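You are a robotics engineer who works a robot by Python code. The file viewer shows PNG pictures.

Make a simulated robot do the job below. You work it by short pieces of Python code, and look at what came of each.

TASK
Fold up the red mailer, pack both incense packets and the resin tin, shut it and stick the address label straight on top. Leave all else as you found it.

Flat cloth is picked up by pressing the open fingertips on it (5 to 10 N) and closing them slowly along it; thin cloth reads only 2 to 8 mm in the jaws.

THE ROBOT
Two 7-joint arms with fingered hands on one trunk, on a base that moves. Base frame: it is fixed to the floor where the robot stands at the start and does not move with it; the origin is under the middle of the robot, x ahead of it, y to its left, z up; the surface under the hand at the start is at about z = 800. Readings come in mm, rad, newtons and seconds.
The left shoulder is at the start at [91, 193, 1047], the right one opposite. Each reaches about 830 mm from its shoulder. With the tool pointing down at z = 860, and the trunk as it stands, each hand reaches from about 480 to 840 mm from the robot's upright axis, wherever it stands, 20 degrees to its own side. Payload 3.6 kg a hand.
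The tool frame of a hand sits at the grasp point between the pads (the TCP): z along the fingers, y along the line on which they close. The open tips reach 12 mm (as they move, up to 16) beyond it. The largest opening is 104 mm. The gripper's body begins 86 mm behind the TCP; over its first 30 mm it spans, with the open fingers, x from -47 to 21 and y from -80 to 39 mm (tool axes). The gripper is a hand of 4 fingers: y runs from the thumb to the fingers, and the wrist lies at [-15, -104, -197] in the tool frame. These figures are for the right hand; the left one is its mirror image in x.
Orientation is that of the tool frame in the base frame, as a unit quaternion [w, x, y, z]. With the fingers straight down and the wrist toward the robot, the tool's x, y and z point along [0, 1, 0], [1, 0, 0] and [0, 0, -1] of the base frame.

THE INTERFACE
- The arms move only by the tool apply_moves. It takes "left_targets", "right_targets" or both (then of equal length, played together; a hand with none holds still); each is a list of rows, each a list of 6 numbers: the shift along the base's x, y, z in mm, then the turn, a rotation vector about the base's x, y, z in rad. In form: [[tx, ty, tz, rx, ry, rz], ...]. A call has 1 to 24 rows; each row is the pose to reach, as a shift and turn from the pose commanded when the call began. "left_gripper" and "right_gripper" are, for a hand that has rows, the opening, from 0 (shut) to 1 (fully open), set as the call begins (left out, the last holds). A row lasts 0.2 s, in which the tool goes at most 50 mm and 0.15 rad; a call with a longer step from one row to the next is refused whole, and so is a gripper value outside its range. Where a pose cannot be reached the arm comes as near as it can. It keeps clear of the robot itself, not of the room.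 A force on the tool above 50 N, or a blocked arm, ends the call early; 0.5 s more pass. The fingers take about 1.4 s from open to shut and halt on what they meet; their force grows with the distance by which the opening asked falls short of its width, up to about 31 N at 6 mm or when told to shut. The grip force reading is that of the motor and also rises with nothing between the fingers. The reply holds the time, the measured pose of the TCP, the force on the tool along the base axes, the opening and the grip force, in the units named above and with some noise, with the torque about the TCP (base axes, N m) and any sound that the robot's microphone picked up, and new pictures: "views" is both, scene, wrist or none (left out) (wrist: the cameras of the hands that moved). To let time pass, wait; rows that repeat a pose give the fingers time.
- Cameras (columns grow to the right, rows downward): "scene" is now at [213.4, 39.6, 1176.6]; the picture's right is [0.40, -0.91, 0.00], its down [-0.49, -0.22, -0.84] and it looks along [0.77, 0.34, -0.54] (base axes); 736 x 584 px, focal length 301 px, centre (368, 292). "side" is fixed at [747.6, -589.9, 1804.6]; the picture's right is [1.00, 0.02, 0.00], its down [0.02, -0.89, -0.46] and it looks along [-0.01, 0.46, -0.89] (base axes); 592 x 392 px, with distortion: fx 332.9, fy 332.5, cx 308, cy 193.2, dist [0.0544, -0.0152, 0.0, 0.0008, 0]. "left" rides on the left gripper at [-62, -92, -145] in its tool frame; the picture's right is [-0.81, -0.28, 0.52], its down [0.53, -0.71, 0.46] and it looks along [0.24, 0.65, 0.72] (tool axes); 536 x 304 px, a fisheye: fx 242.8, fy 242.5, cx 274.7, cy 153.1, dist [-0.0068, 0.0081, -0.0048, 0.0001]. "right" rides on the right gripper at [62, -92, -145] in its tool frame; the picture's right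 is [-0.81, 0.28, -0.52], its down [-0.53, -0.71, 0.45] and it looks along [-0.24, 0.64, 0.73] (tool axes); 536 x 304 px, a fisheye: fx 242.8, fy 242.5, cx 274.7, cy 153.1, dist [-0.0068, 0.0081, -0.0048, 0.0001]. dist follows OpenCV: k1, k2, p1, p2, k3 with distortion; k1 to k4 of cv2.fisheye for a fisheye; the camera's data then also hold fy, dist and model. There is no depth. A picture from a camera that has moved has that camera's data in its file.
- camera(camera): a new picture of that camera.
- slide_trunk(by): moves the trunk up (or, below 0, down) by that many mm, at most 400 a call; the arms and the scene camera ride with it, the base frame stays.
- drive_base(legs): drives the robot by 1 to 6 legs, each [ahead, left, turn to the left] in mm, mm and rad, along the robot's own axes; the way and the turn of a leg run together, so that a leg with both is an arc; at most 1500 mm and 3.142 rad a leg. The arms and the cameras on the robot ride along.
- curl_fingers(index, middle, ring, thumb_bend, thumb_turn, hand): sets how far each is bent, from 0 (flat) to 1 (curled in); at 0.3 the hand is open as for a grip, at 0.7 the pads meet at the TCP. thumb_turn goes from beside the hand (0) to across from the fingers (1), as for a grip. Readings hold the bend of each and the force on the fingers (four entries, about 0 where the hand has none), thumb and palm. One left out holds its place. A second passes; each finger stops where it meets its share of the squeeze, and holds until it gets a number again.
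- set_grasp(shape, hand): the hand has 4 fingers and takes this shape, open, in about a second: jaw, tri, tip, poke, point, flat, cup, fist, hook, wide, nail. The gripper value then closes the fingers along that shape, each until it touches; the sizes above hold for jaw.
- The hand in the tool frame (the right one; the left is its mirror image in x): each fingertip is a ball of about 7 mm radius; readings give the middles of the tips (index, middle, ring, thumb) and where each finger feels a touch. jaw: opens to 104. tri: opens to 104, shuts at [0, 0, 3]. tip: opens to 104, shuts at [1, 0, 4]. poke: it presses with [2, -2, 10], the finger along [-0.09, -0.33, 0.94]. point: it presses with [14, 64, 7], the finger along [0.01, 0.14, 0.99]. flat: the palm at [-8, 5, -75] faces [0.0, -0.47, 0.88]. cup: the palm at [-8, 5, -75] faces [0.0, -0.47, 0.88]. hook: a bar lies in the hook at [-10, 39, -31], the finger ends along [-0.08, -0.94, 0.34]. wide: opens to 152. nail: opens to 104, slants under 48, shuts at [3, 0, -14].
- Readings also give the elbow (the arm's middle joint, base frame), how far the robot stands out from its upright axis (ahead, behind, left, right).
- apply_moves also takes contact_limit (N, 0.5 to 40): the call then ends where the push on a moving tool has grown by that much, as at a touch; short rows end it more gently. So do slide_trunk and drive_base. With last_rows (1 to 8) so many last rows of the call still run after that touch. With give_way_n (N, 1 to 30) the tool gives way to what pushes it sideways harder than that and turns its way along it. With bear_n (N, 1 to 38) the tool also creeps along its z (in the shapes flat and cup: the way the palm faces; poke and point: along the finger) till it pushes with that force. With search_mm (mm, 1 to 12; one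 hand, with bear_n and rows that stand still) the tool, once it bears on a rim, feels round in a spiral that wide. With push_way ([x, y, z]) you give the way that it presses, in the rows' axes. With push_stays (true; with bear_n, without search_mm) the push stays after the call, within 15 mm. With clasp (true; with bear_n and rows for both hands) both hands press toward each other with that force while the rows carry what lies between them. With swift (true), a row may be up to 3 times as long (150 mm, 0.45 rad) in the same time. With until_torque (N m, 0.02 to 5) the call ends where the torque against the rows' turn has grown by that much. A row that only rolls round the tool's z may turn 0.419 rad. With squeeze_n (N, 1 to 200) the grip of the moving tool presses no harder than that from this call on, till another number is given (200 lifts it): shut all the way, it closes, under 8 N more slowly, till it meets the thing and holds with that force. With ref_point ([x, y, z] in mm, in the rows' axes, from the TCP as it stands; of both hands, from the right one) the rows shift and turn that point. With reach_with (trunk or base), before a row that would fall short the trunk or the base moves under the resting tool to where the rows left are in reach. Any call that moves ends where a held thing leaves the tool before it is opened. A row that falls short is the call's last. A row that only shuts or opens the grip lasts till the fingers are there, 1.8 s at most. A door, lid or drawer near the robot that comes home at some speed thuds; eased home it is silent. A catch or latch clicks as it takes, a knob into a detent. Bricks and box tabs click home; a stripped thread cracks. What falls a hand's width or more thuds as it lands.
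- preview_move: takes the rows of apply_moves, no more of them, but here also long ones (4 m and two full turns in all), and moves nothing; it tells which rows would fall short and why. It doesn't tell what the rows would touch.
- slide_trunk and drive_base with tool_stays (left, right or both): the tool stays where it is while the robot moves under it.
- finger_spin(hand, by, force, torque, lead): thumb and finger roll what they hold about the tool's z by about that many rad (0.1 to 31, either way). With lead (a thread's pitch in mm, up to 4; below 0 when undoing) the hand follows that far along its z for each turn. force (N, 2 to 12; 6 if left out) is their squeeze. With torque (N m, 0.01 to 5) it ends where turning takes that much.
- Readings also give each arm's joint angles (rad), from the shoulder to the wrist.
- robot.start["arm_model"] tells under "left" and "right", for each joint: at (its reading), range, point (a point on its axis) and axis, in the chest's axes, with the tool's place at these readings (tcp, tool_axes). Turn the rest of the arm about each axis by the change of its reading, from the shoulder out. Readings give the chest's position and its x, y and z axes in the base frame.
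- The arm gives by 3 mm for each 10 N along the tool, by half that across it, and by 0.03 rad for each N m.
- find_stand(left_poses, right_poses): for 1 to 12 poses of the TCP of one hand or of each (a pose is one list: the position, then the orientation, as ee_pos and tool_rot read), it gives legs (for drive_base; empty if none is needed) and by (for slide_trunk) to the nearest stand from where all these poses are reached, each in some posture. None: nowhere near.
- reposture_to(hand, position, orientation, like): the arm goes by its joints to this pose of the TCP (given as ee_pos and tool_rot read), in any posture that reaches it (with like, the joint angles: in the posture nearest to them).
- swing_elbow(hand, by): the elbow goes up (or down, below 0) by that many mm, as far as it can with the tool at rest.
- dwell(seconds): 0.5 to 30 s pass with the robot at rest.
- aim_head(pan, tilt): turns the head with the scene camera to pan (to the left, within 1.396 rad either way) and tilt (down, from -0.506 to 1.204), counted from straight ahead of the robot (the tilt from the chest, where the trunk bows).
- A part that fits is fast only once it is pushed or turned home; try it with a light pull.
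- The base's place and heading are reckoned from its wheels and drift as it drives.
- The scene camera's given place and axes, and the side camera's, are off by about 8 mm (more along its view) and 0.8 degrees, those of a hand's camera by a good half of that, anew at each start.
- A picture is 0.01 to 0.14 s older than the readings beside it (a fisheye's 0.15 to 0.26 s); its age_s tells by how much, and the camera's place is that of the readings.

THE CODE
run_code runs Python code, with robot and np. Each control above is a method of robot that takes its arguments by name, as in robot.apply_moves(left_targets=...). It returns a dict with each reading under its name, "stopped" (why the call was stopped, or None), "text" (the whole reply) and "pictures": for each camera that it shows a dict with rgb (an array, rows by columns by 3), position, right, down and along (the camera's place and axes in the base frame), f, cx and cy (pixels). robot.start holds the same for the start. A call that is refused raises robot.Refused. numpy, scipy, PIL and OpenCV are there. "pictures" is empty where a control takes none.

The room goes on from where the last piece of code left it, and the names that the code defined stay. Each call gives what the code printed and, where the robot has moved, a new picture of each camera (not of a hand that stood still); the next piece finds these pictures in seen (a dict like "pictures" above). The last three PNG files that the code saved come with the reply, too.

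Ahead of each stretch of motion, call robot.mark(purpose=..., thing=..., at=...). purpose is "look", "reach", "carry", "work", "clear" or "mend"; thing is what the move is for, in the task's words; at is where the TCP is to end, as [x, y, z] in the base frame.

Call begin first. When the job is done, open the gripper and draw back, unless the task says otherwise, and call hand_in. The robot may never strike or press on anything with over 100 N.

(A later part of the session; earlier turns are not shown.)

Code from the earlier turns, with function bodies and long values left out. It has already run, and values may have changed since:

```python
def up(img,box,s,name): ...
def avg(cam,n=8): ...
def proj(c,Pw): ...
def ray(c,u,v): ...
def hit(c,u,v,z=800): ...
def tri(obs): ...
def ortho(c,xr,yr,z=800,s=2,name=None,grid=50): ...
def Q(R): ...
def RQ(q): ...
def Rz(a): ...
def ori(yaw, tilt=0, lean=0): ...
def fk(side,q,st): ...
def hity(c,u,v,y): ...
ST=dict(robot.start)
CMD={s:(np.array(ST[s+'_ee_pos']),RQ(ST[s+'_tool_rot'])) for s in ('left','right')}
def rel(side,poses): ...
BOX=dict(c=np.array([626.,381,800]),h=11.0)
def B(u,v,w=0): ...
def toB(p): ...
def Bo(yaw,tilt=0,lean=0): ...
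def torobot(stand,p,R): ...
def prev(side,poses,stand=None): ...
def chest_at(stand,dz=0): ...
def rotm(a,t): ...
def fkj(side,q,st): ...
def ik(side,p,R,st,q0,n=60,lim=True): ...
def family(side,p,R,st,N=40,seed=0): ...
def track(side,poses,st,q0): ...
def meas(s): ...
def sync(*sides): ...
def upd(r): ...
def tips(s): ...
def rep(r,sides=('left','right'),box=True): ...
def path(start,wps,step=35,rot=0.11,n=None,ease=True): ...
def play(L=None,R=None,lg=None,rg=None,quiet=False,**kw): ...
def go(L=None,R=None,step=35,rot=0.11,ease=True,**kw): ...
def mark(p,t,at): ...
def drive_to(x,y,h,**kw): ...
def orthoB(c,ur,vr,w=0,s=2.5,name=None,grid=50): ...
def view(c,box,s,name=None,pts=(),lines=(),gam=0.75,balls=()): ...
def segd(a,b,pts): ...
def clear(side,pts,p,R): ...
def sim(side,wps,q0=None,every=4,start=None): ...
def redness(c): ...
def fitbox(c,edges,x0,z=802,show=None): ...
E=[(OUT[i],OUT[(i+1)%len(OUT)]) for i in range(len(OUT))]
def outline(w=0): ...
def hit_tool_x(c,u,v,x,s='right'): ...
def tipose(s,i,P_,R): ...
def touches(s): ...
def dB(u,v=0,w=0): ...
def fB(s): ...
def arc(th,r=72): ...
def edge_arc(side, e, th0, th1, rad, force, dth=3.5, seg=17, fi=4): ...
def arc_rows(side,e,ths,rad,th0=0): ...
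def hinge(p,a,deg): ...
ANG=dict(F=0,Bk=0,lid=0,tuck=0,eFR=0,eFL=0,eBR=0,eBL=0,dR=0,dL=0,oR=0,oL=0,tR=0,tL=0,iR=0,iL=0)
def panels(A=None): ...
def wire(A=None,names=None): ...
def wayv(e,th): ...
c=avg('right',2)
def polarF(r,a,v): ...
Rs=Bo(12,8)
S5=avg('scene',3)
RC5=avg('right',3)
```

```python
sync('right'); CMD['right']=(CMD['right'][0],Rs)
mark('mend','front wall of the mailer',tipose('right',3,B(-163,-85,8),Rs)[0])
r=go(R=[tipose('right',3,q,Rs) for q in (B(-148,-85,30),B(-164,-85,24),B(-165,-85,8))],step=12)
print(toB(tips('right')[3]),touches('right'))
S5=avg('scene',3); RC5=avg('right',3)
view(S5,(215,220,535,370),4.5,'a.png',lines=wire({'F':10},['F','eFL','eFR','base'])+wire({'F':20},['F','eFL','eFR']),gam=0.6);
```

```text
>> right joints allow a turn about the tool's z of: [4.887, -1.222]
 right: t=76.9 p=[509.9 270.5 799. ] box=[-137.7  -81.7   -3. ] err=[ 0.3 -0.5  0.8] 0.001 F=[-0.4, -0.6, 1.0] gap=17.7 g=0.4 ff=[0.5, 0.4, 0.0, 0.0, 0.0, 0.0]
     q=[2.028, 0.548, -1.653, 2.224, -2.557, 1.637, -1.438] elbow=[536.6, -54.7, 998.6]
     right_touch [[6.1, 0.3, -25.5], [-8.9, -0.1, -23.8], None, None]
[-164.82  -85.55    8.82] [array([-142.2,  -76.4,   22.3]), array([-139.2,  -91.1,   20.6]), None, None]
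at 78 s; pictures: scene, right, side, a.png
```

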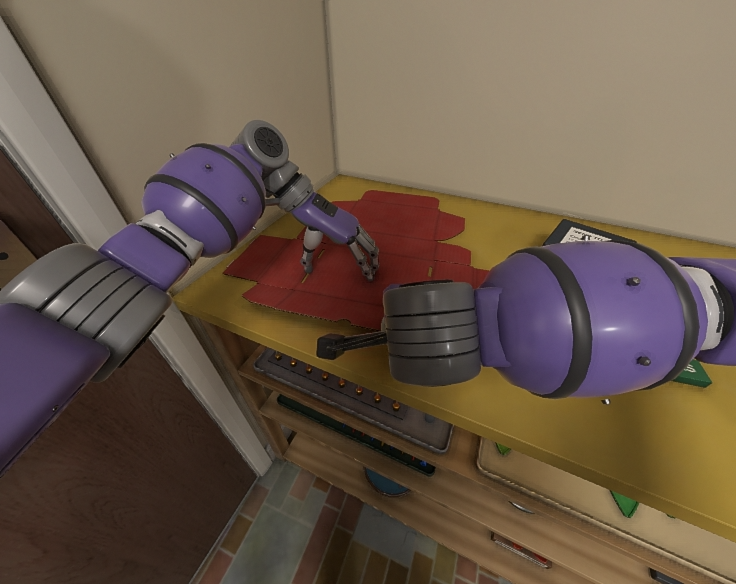

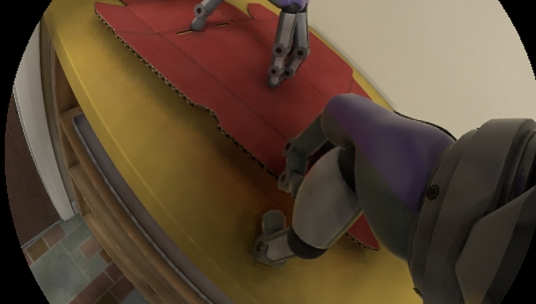

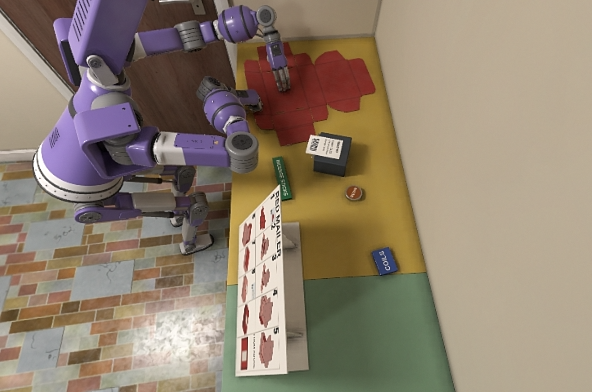

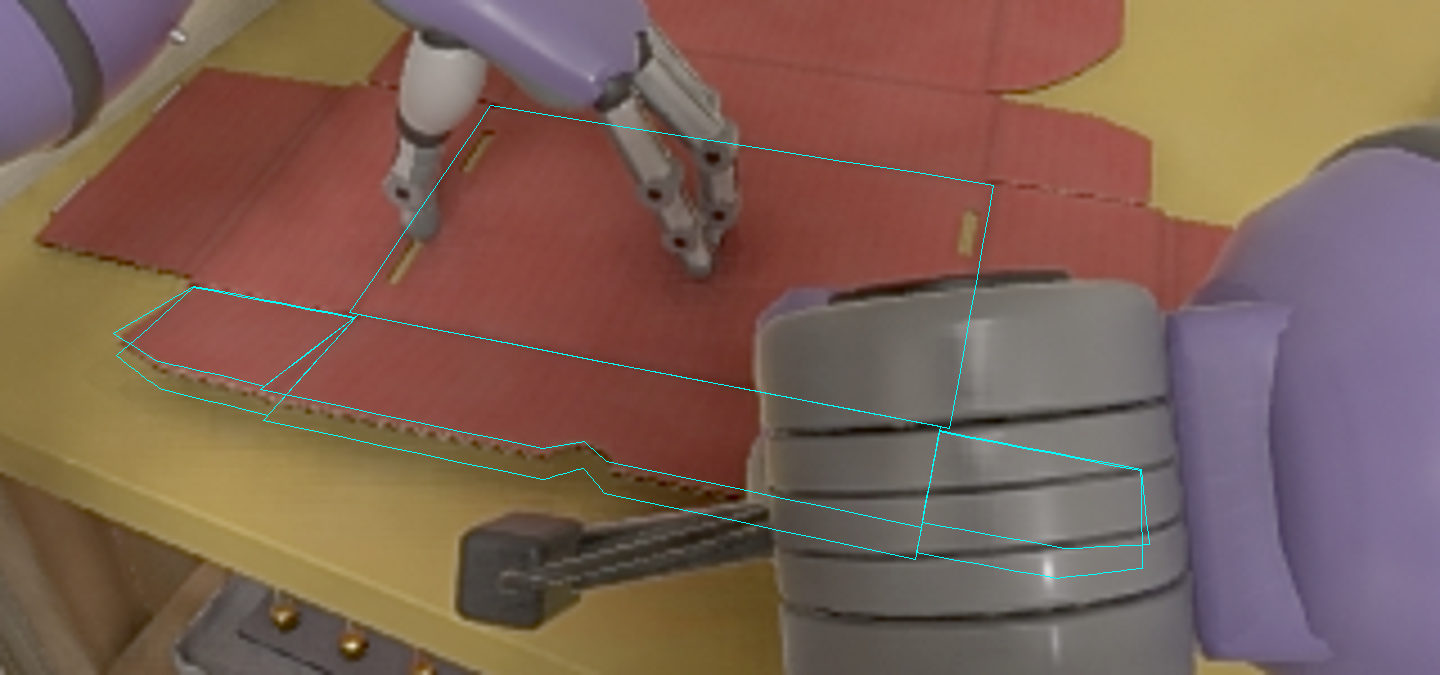

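```python
mark('work','front wall of the mailer',tipose('right',3,polarF(60,96,-85),Rs)[0])
wp=[tipose('right',3,B(-150,-85,7.5),Rs),tipose('right',3,polarF(60,9,-85),Rs)]+[tipose('right',3,polarF(60,a,-85),Bo(12,8-8*(a-20)/76)) for a in (20,35,50,65,80,96)]
rows=path(CMD['right'],wp,step=9); rows+=[rows[-1]]*3
r=play(R=rows)
print(toB(tips('right')[3]),touches('right'),Rz(-BOX['h'])@np.array(ST['right_mean force']),ST['left_finger forces'])
S5=avg('scene',3); RC5=avg('right',3)
view(S5,(215,180,535,370),4.5,'a.png',lines=wire({'F':105},['F','eFL','eFR','base']),gam=0.6)
view(RC5,(60,0,400,304),4,'b.png',lines=wire({'F':105},['F','eFL','eFR','base']),gam=0.6);
```

```text
>> right joints allow a turn about the tool's z of: [2.269, -0.873]
 right: t=82.0 p=[602.5 292.2 848.1] box=[-42.6 -83.3  46.1] err=[ 1.3 -1.5  1.9] 0.003 F=[-4.5, -1.6, -2.5] gap=19.6 g=1.8 ff=[0.0, 0.0, 0.1, 0.0, 3.9, 0.0]
     q=[2.142, 0.557, -1.522, 1.834, -2.229, 1.44, -1.806] elbow=[541.9, -54.1, 1034.7]
     right_mean force [-3.97, -1.45, -0.74]
     right_touch [None, None, None, [-1.1, -23.3, -6.0]]
[-69.92 -87.26  60.06] [None, None, None, array([-65.2, -89.1,  52.1])] [-4.2  -0.44 -0.74] [0.1, 16.8, 0.0, 0.0, 5.6, 0.1]
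at 83 s; pictures: scene, right, side, a.png, b.png
```

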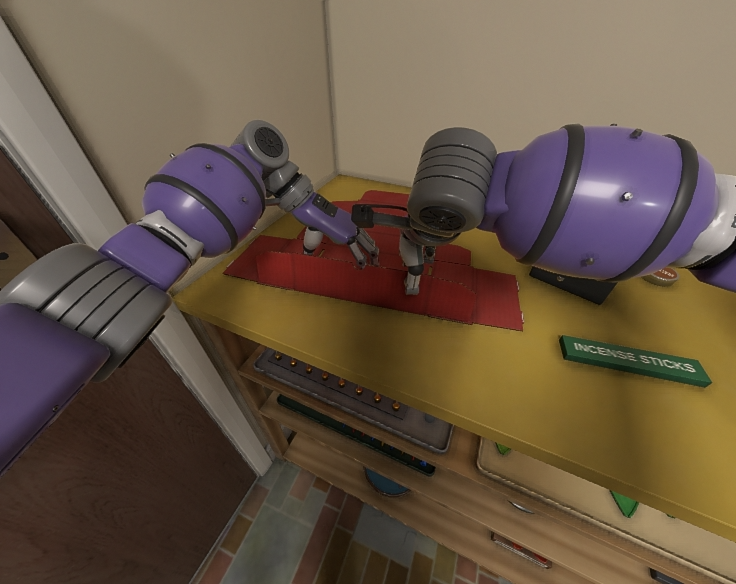

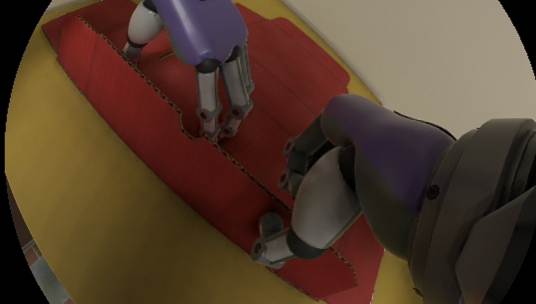

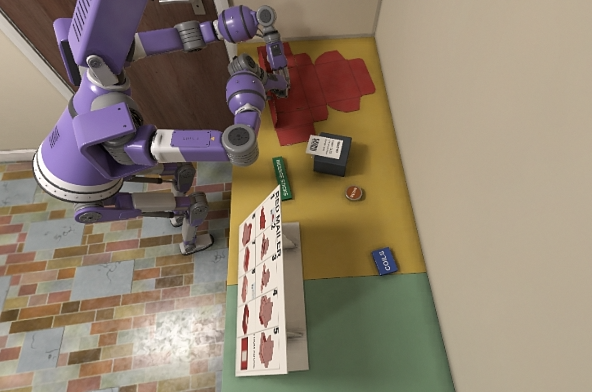

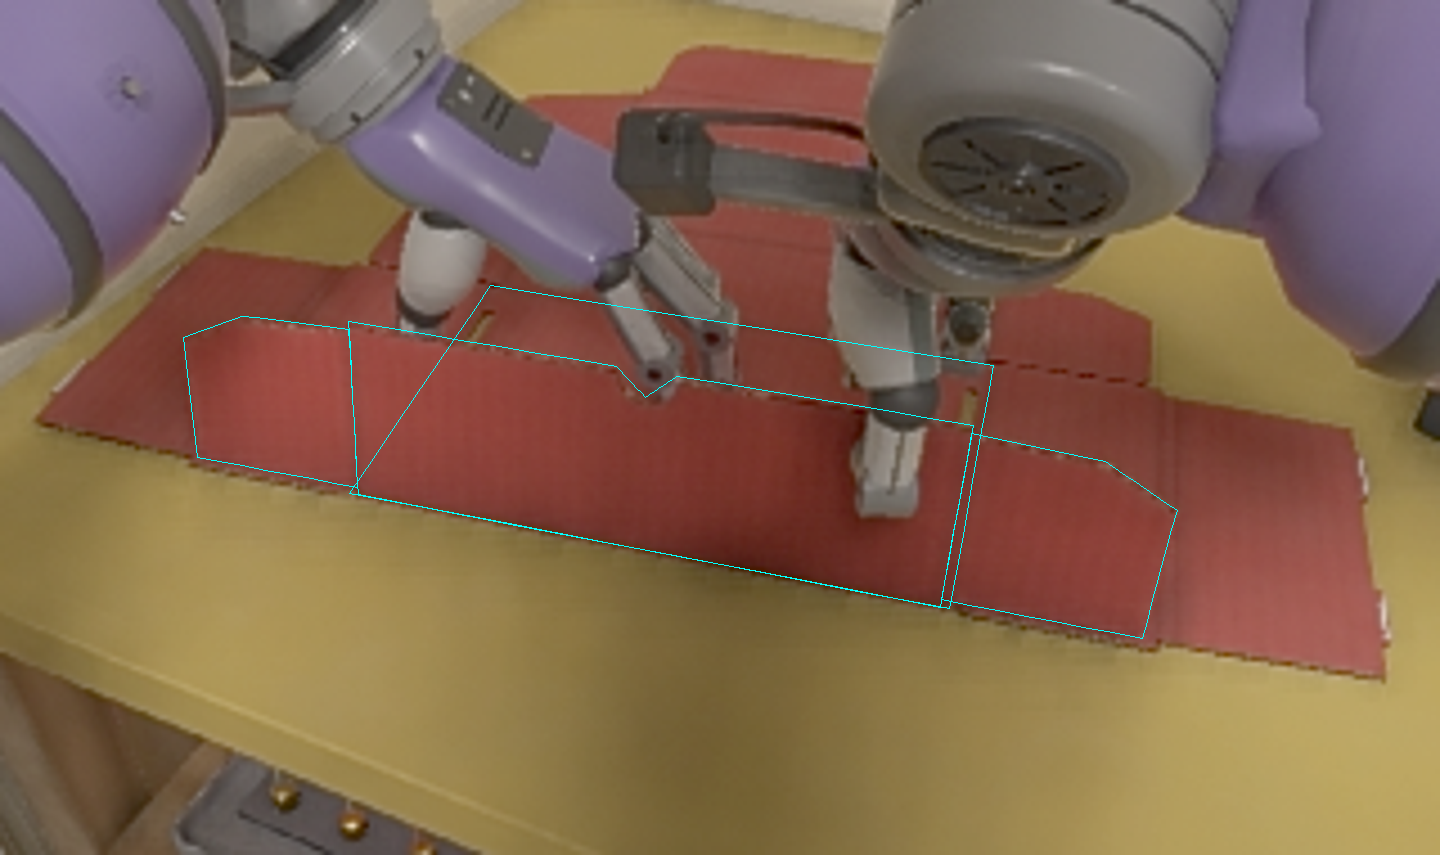

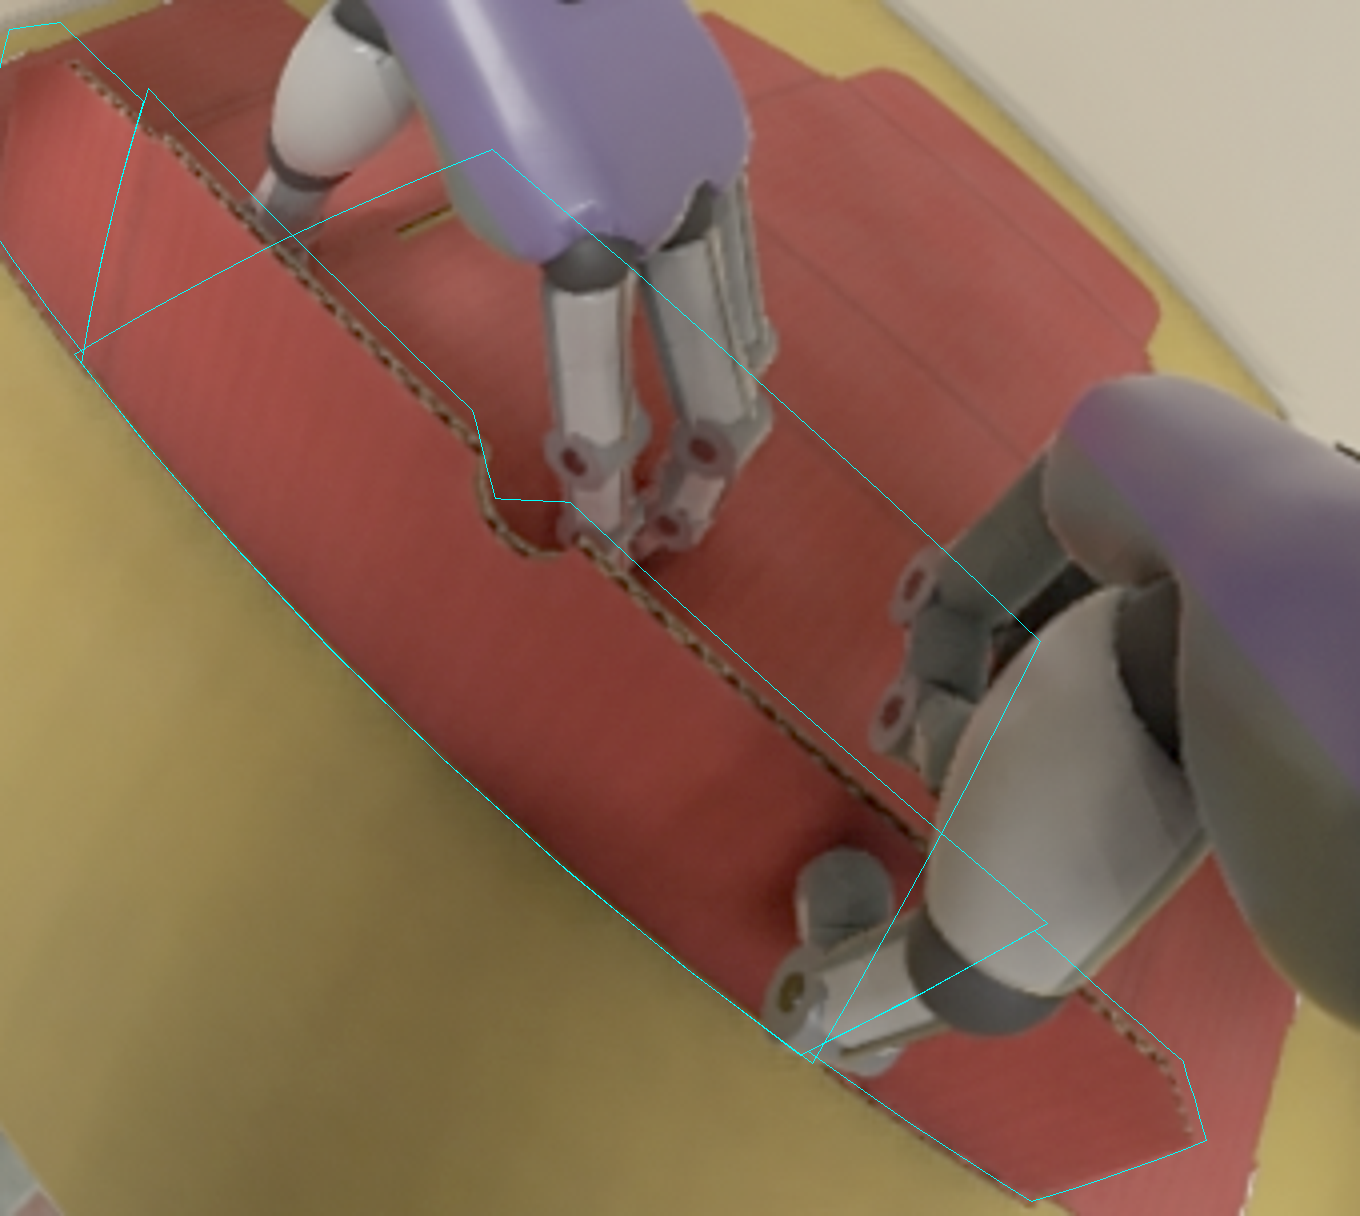

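```python
mark('clear','front wall of the mailer',tipose('right',3,polarF(66,58,-85),Bo(12,0))[0])
rows=path(CMD['right'],[tipose('right',3,polarF(rr,a,-85),Bo(12,0)) for rr,a in ((62,80),(65,58))],step=12); rows+=[rows[-1]]*2
r=play(R=rows)
print(toB(tips('right')[3]),touches('right'),Rz(-BOX['h'])@np.array(ST['right_mean force']))
S5=avg('scene',3); RC5=avg('right',3)
view(S5,(215,180,535,370),4.5,'a.png',lines=wire({'F':70},['F','eFL','eFR','base'])+wire({'F':80},['F','eFL','eFR']),gam=0.6);
```

```text
>> right joints allow a turn about the tool's z of: [5.236, -0.873]
 right: t=84.3 p=[564.5 283.6 844. ] box=[-81.6 -82.3  42. ] err=[ 0.9 -1.2  0.9] 0.003 F=[-1.2, 0.8, 0.0] gap=18.0 g=0.6 ff=[0.0, 0.0, 0.0, 0.0, 0.8, 0.0]
     q=[2.136, 0.565, -1.525, 1.974, -2.244, 1.518, -1.698] elbow=[538.1, -58.0, 1032.7]
     right_mean force [-0.34, -0.05, -0.24]
     right_touch [None, None, None, [0.3, -20.5, -17.5]]
[-108.68  -85.72   57.07] [None, None, None, array([-101.7,  -86.2,   59.5])] [-0.34  0.03 -0.24]
at 85 s; pictures: scene, right, side, a.png
```

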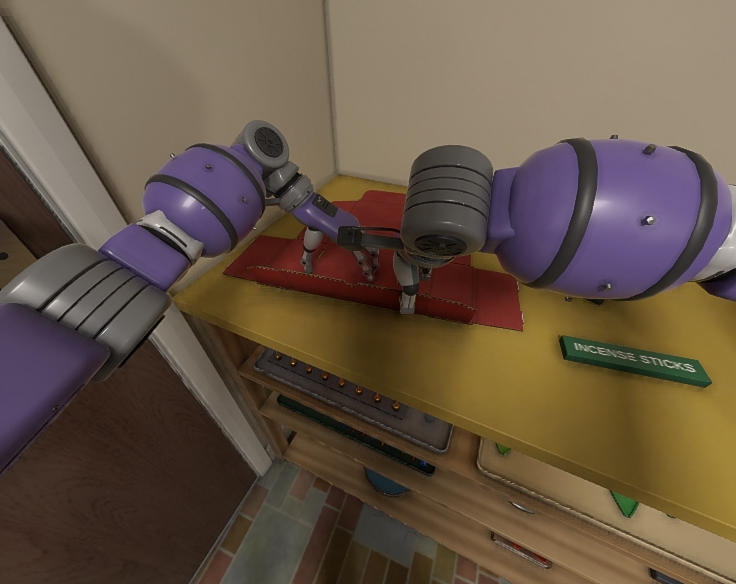

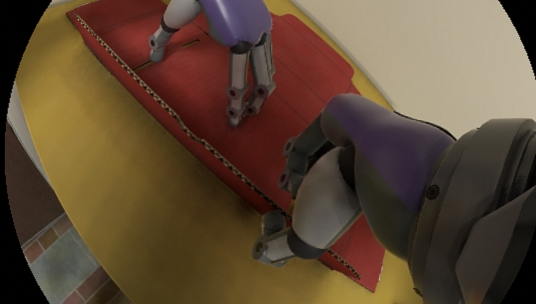

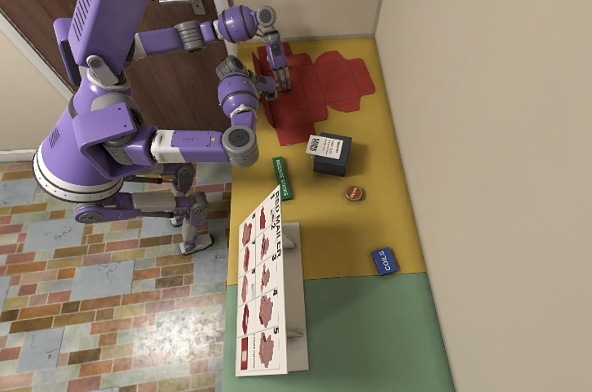

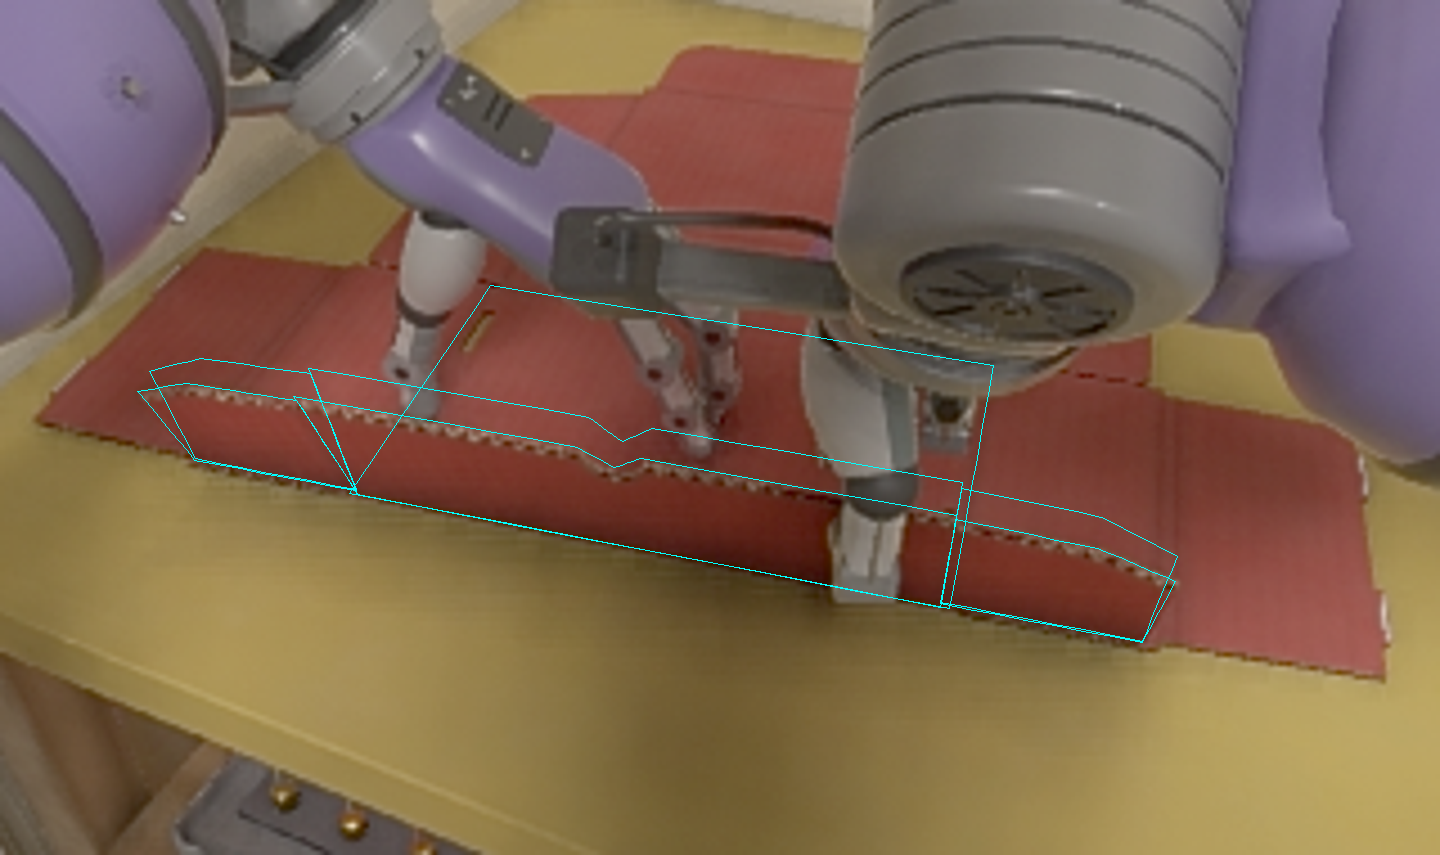

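```python
ANG['F']=65
p0,Rr=CMD['right']
pin=(p0+dB(-15,0,-3),Rr)
end=(pin[0]+np.array([-128,-17,0]),Rz(-4)@Rr)
print(prev('right',[pin,end])); sim('right',[pin,end],every=2)
mark('reach','front wall of the mailer',pin[0])
r=play(R=path(CMD['right'],[pin],n=4)+[pin]*2,rg=0.0,squeeze_n=6)
print(toB(tips('right')[[0,3]]) if False else [toB(t).round(1) for t in tips('right')[[0,3]]],touches('right'))
```

```text
every row is in reach
right fingertips at the last pose, as now bent (base frame): [[407.0, 262.0, 886.0], [421.0, 254.0, 888.0], [424.0, 238.0, 896.0], [396.0, 255.0, 856.0]]
0 True [ 2.13  0.56 -1.53  2.05 -2.26  1.56 -1.63] el [ 540.  -56. 1030.] {'card': 92, 'handle': 355, 'block': 171, 'wall': 346, 'table': 73}
2 True [ 2.12  0.49 -1.54  2.23 -2.25  1.75 -1.4 ] el [ 539.  -33. 1027.] {'card': 112, 'handle': 341, 'block': 165, 'wall': 352, 'table': 73}
4 True [ 2.11  0.36 -1.54  2.33 -2.22  1.91 -1.2 ] el [ 533.    5. 1022.] {'card': 148, 'handle': 334, 'block': 163, 'wall': 352, 'table': 87}
  >> right joints allow a turn about the tool's z of: [5.236, -1.047]
 right: t=89.6 p=[550.1 280.6 840.1] box=[-96.3 -81.7  38.1] err=[ 1.1 -0.5 -0. ] 0.006 F=[1.1, -1.4, -0.7] gap=5.9 g=5.9 ff=[3.9, 0.0, 0.1, 0.0, 4.0, 0.0]
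     q=[2.128, 0.564, -1.532, 2.026, -2.258, 1.546, -1.653] elbow=[538.3, -56.5, 1028.0]
     right_mean force [0.8, 0.1, -0.12]
     right_touch [[8.7, -6.2, -9.9], None, None, [1.0, -17.4, -18.3]]
[array([-97.9, -77. ,  53.4]), array([-117.9,  -83.7,   53.7])] [array([-104.1,  -74.4,   48. ]), None, None, array([-113.5,  -84.2,   56.4])]
at 90 s; pictures: scene, right, side
```

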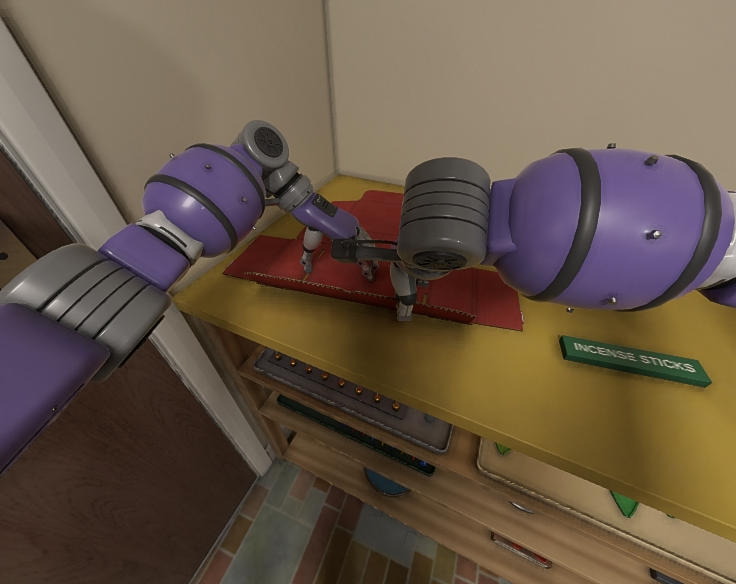

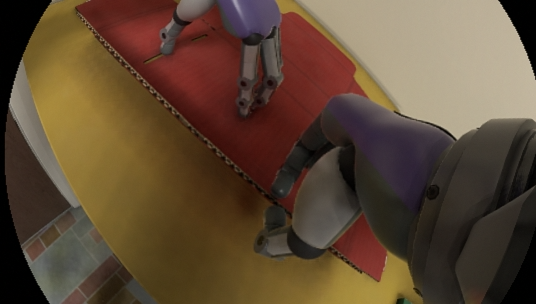

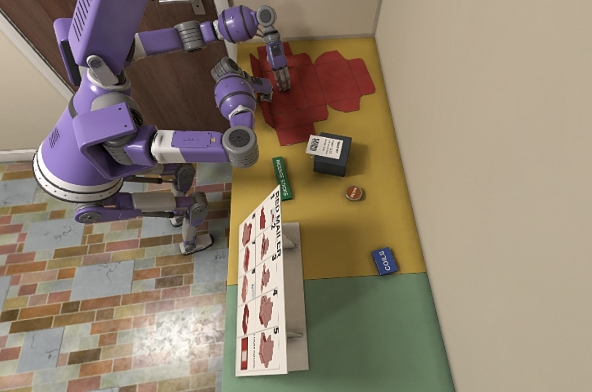

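```python
pl,Rl=CMD['left']
end=(CMD['right'][0]+np.array([-120,-17,0]),Rz(-4)@CMD['right'][1])
lend=(np.array([528,405,pl[2]+22]),Rz(-6)@Rl)
sim('left',[lend],every=2)
mark('carry','red mailer',end[0])
n=12
Lr_=[(pl+[0,0,8],Rl),(pl+[0,0,18],Rl)]+path((pl+[0,0,18],Rl),[lend],n=n)
Rr_=[CMD['right']]*2+path(CMD['right'],[end],n=n)
r=play(L=Lr_,R=Rr_)
S6=avg('scene',3)
EB=[e for e in E if e[0][0]>-76 and e[1][0]>-76]
best=min((fitbox(S6,EB,(x0,y0,h0)) for x0 in (505,520) for y0 in (350,365) for h0 in (5,9,13)),key=lambda a:a[1]); print(best)
BOX['c'][:2]=best[0][:2];BOX['h']=best[0][2]
view(S6,(180,180,560,420),4,'a.png',lines=wire({'F':62}),gam=0.6);
```

```text
0 True [ 1.79  0.32 -0.77  1.    1.51 -1.64 -1.23] el [266. 484. 949.] {'card': 590, 'handle': 60, 'block': 304, 'wall': 47, 'table': 51}
2 True [ 1.72  0.42 -0.74  1.26  1.56 -1.69 -1.13] el [238. 503. 933.] {'card': 577, 'handle': 51, 'block': 315, 'wall': 45, 'table': 65}
  >> left joints allow a turn about the tool's z of: [1.745, -2.269]
  >> right joints allow a turn about the tool's z of: [4.712, -1.396]
 left: t=93.7 p=[529.  406.4 820. ] box=[-86.   45.4  18. ] err=[  1.    1.4 -13.9] 0.044 F=[0.6, -0.3, 0.2] gap=102.1 g=0.0 ff=[0.0, 0.1, 0.0, 0.0, 0.0, 0.0]
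     q=[1.712, 0.408, -0.754, 1.264, 1.525, -1.696, -1.124] elbow=[242.5, 502.3, 928.1]
 right: t=93.7 p=[429.9 263.6 841.5] box=[-217.   -68.8   39.5] err=[ 0.9 -0.5  1.4] 0.008 F=[0.0, 0.9, 0.5] gap=5.5 g=6.2 ff=[5.2, 0.1, 0.1, 0.0, 5.0, 0.0]
     q=[2.239, 0.394, -1.641, 2.33, -2.157, 1.78, -1.15] elbow=[537.4, -2.4, 1056.7]
     right_touch [[9.1, -5.7, -11.0], None, None, [0.6, -16.3, -18.3]]
(array([507.08, 363.1 ,  12.03]), np.float64(-0.32584088092002833))
at 94 s; pictures: scene, right, left, side, a.png
```

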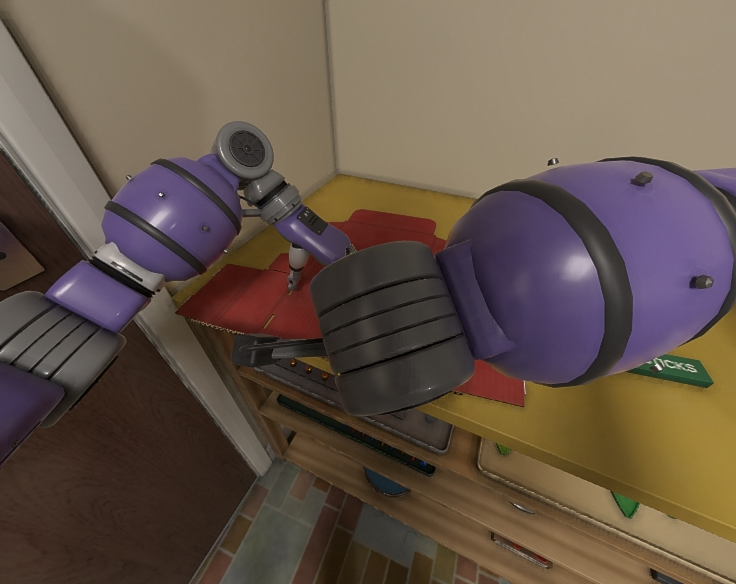

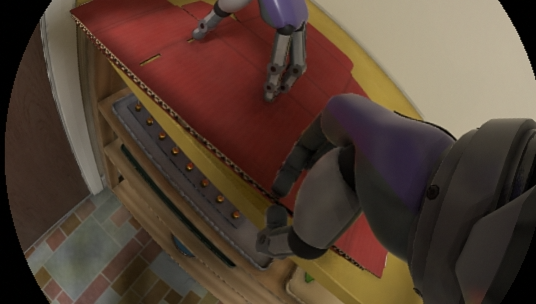

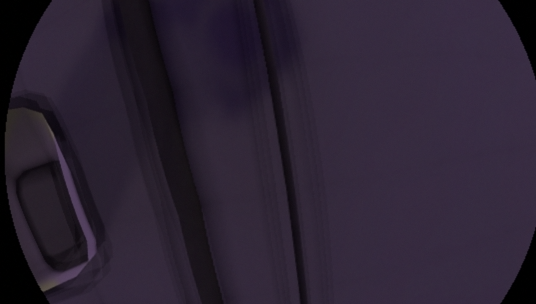

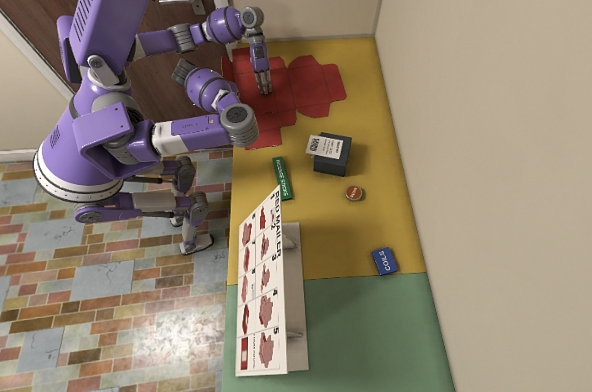

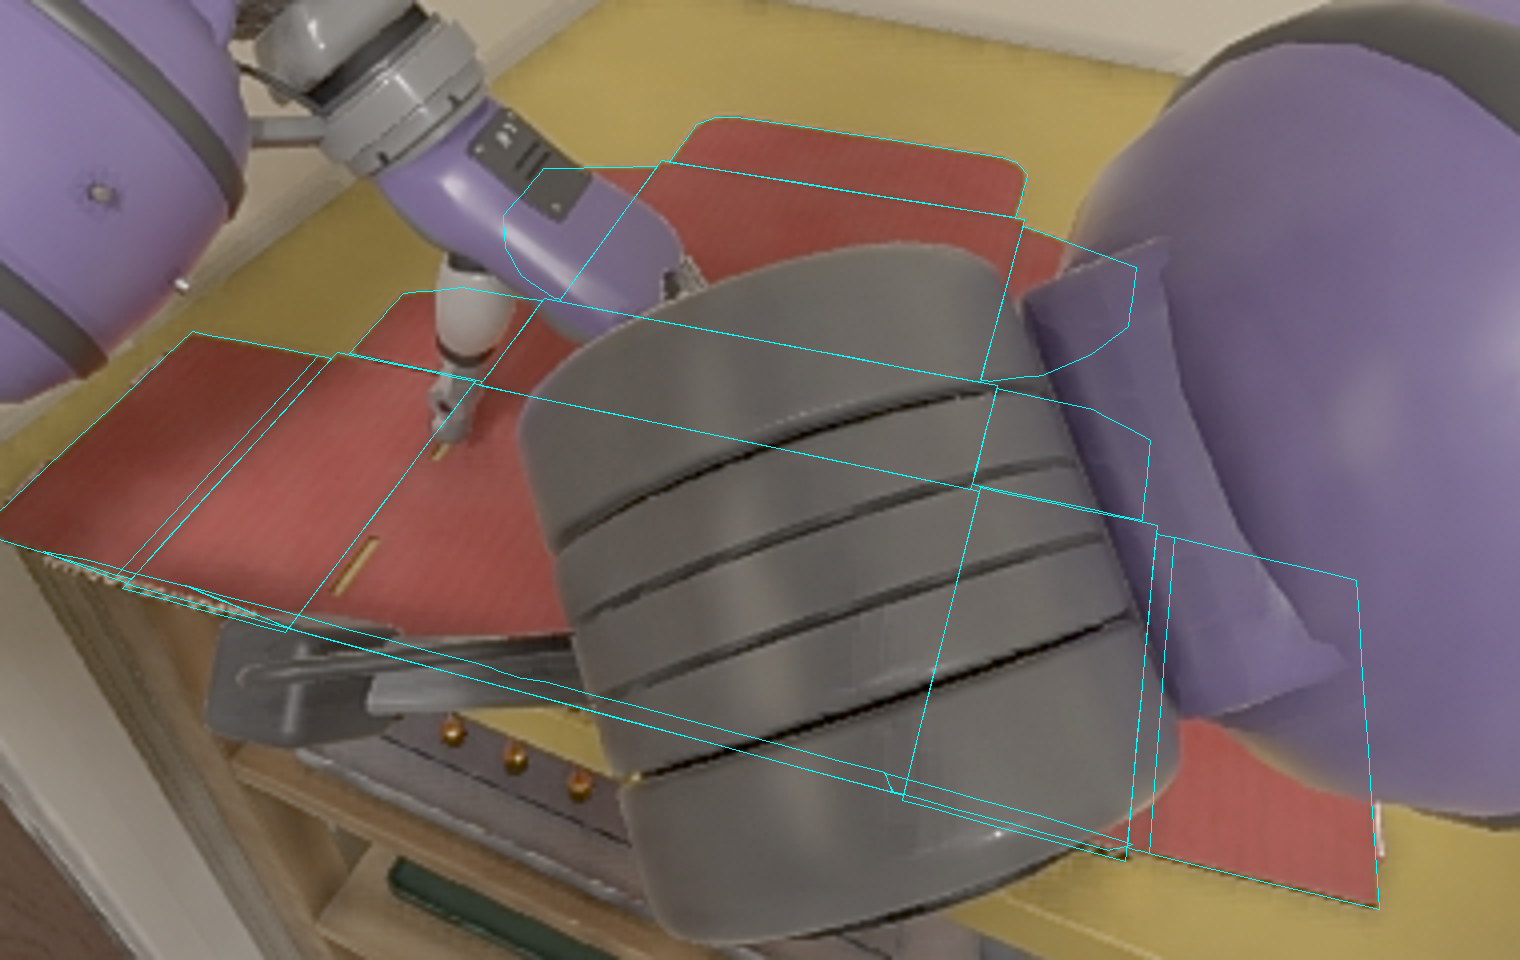

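```python
sync('left')
Rhold=Bo(-84,1.5,1)
mark('work','hold the mailer base down',B(16,45,12))
r=go(L=[(B(16,45,15),Rhold)],step=10,quiet=True)
r=play(L=[CMD['left']]*4,bear_n=15,push_way=[0,0,-1],push_stays=True)
sync('right')
Rs=Bo(12,0); th_=np.array([2.0,-26.2,-14.7])
def thumbpose(P_,R): return (np.asarray(P_)-R@th_,R)
print(toB(tips('right')[3]))
wp=[thumbpose(polarF(rr,a,-85),Bo(12,0)) for rr,a in ((62,52),(60,70),(58,90),(58,110),(58,130))]
print(prev('right',wp))
mark('work','front wall of the mailer',wp[-1][0])
rows=path(CMD['right'],wp,step=9); rows=[CMD['right']]+rows+[rows[-1]]*3
r=play(R=rows,rg=0.35,squeeze_n=200)
print(toB(tips('right')[3]),touches('right'),Rz(-BOX['h'])@np.array(ST['right_mean force']),ST['left_finger forces'])
S5=avg('scene',2); RC5=avg('right',2)
view(S5,(180,180,560,420),4,'a.png',lines=wire({'F':140},['F','eFL','eFR','base']),gam=0.6);
```

```text
>> left joints allow a turn about the tool's z of: [1.92, -2.269]
 left: t=95.6 p=[511.2 410.4 811.8] box=[13.9 45.4  9.8] err=[0. 0. 0.] 0.000 F=[-1.3, -0.4, 14.8] gap=101.5 g=0.0 ff=[0.0, 7.2, 0.1, 0.1, 7.3, 0.0]
     q=[1.625, 0.478, -0.705, 1.375, 1.539, -1.639, -1.059] elbow=[214.2, 509.5, 910.9]
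     left_mean force [-0.75, 0.63, 8.86]
     left_still pressing with 15
     left_touch [None, [6.6, 61.8, 11.1], None, [-0.2, -61.3, 6.6]]
[-116.85  -83.21   53.88]
every row is in reach
right fingertips at the last pose, as now bent (base frame): [[509.0, 285.0, 847.0], [513.0, 272.0, 889.0], [519.0, 257.0, 896.0], [493.0, 273.0, 846.0]]
  >> right joints allow a turn about the tool's z of: [5.061, -1.047]
 right: t=100.9 p=[509.9 280.2 833.8] box=[-14.5 -81.7  31.8] err=[-2.7 -0.7  2.1] 0.005 F=[-4.5, -1.4, 0.8] gap=37.2 g=0.0 ff=[0.1, 0.0, 0.0, 0.0, 4.0, 0.0]
     q=[2.231, 0.504, -1.669, 2.119, -2.222, 1.573, -1.433] elbow=[539.5, -37.4, 1052.8]
     right_mean force [-3.83, -0.81, 1.16]
     right_touch [None, None, None, [-1.9, -21.0, -9.2]]
[-40.43 -85.4   46.84] [None, None, None, array([-34.7, -87.8,  41. ])] [-3.91  0.01  1.16] [0.0, 6.9, 0.1, 0.1, 8.1, 0.0]
at 101 s; pictures: scene, right, left, side, a.png
```

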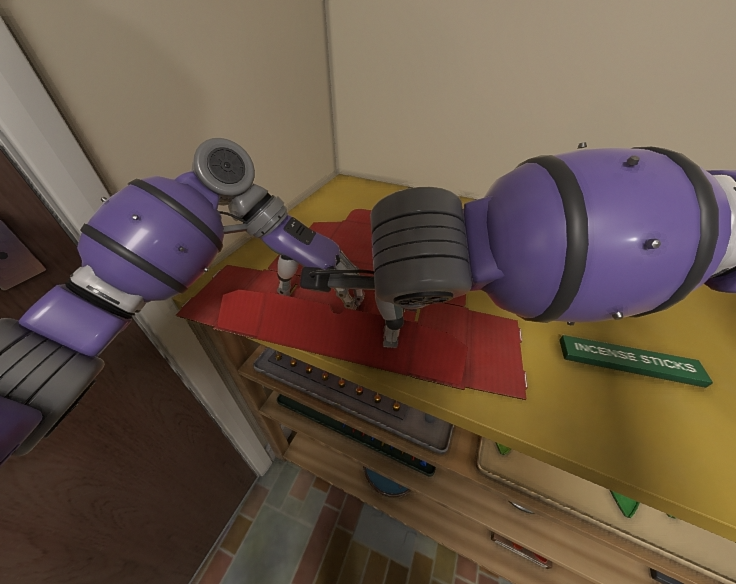

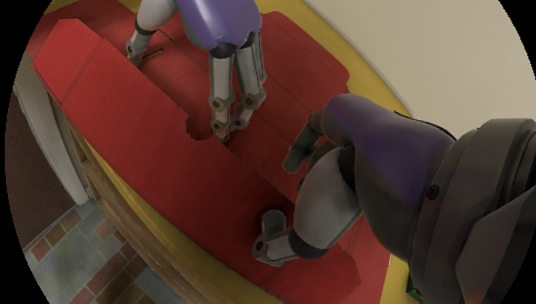

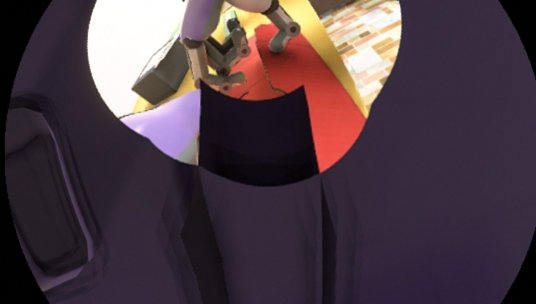

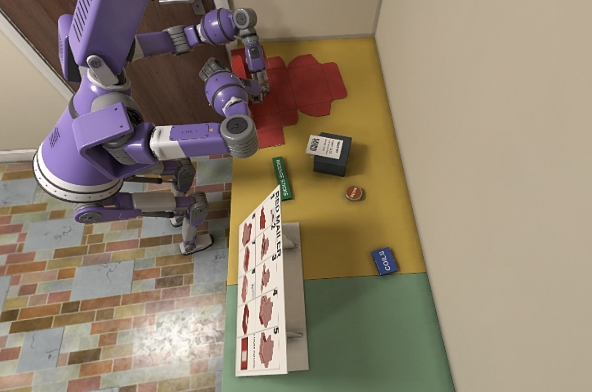

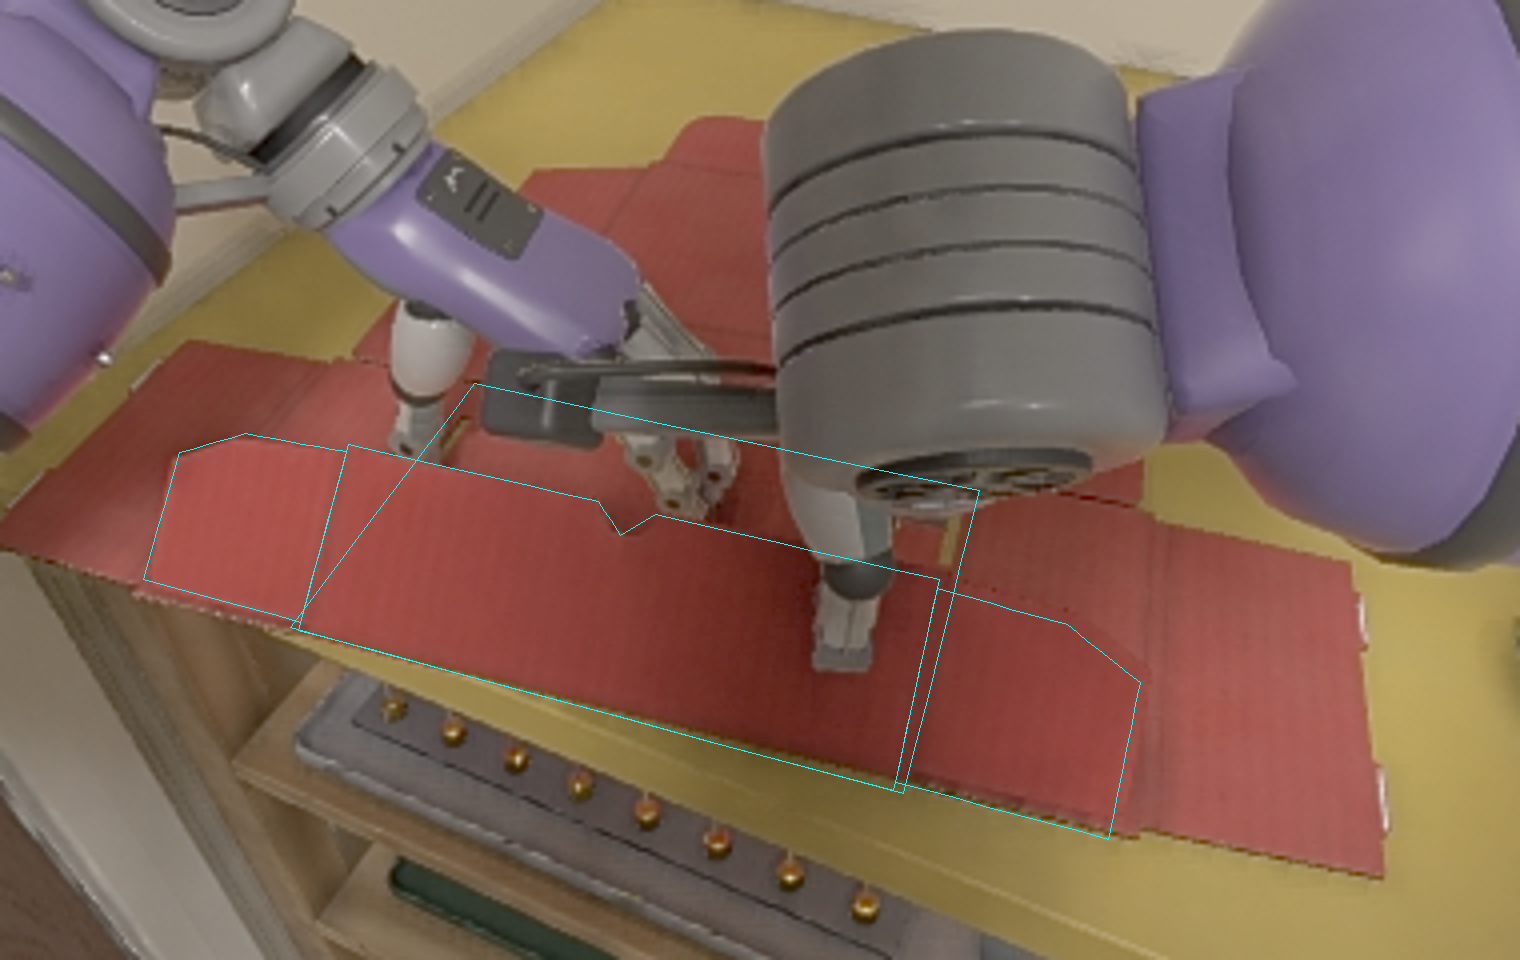

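```python
def refit(c,edges=None,verbose=True):
    x,v=fitbox(c,edges or EB,(BOX['c'][0],BOX['c'][1],BOX['h'])); BOX['c'][:2]=x[:2];BOX['h']=x[2]
    if verbose: print('box',x,round(v,3))
refit(S5)
wp=[thumbpose(polarF(rr,a,-85),Bo(12,0)) for rr,a in ((59,110),(60,90),(64,68))]
mark('clear','front wall of the mailer',wp[-1][0])
r=go(R=wp,step=14)
print(touches('right'))
S5=avg('scene',3); refit(S5)
view(S5,(180,230,560,420),4,'a.png',lines=wire({'F':90},['F','eFL','eFR','base']),gam=0.6);
```

```text
box [510.   362.32  13.58] -0.368
  >> right joints allow a turn about the tool's z of: [4.887, -1.222]
 right: t=103.4 p=[458.1 264.3 846.5] box=[-73.5 -83.1  44.5] err=[-0.1 -1.7 -0.1] 0.005 F=[-0.5, 0.5, 0.1] gap=36.6 g=0.0 ff=[0.0, 0.0, 0.0, 0.1, 0.1, 0.1]
     q=[2.248, 0.471, -1.639, 2.288, -2.182, 1.689, -1.306] elbow=[537.4, -27.7, 1061.2]
None
box [510.34 362.21  13.61] -0.303
at 104 s; pictures: scene, right, side, a.png
```

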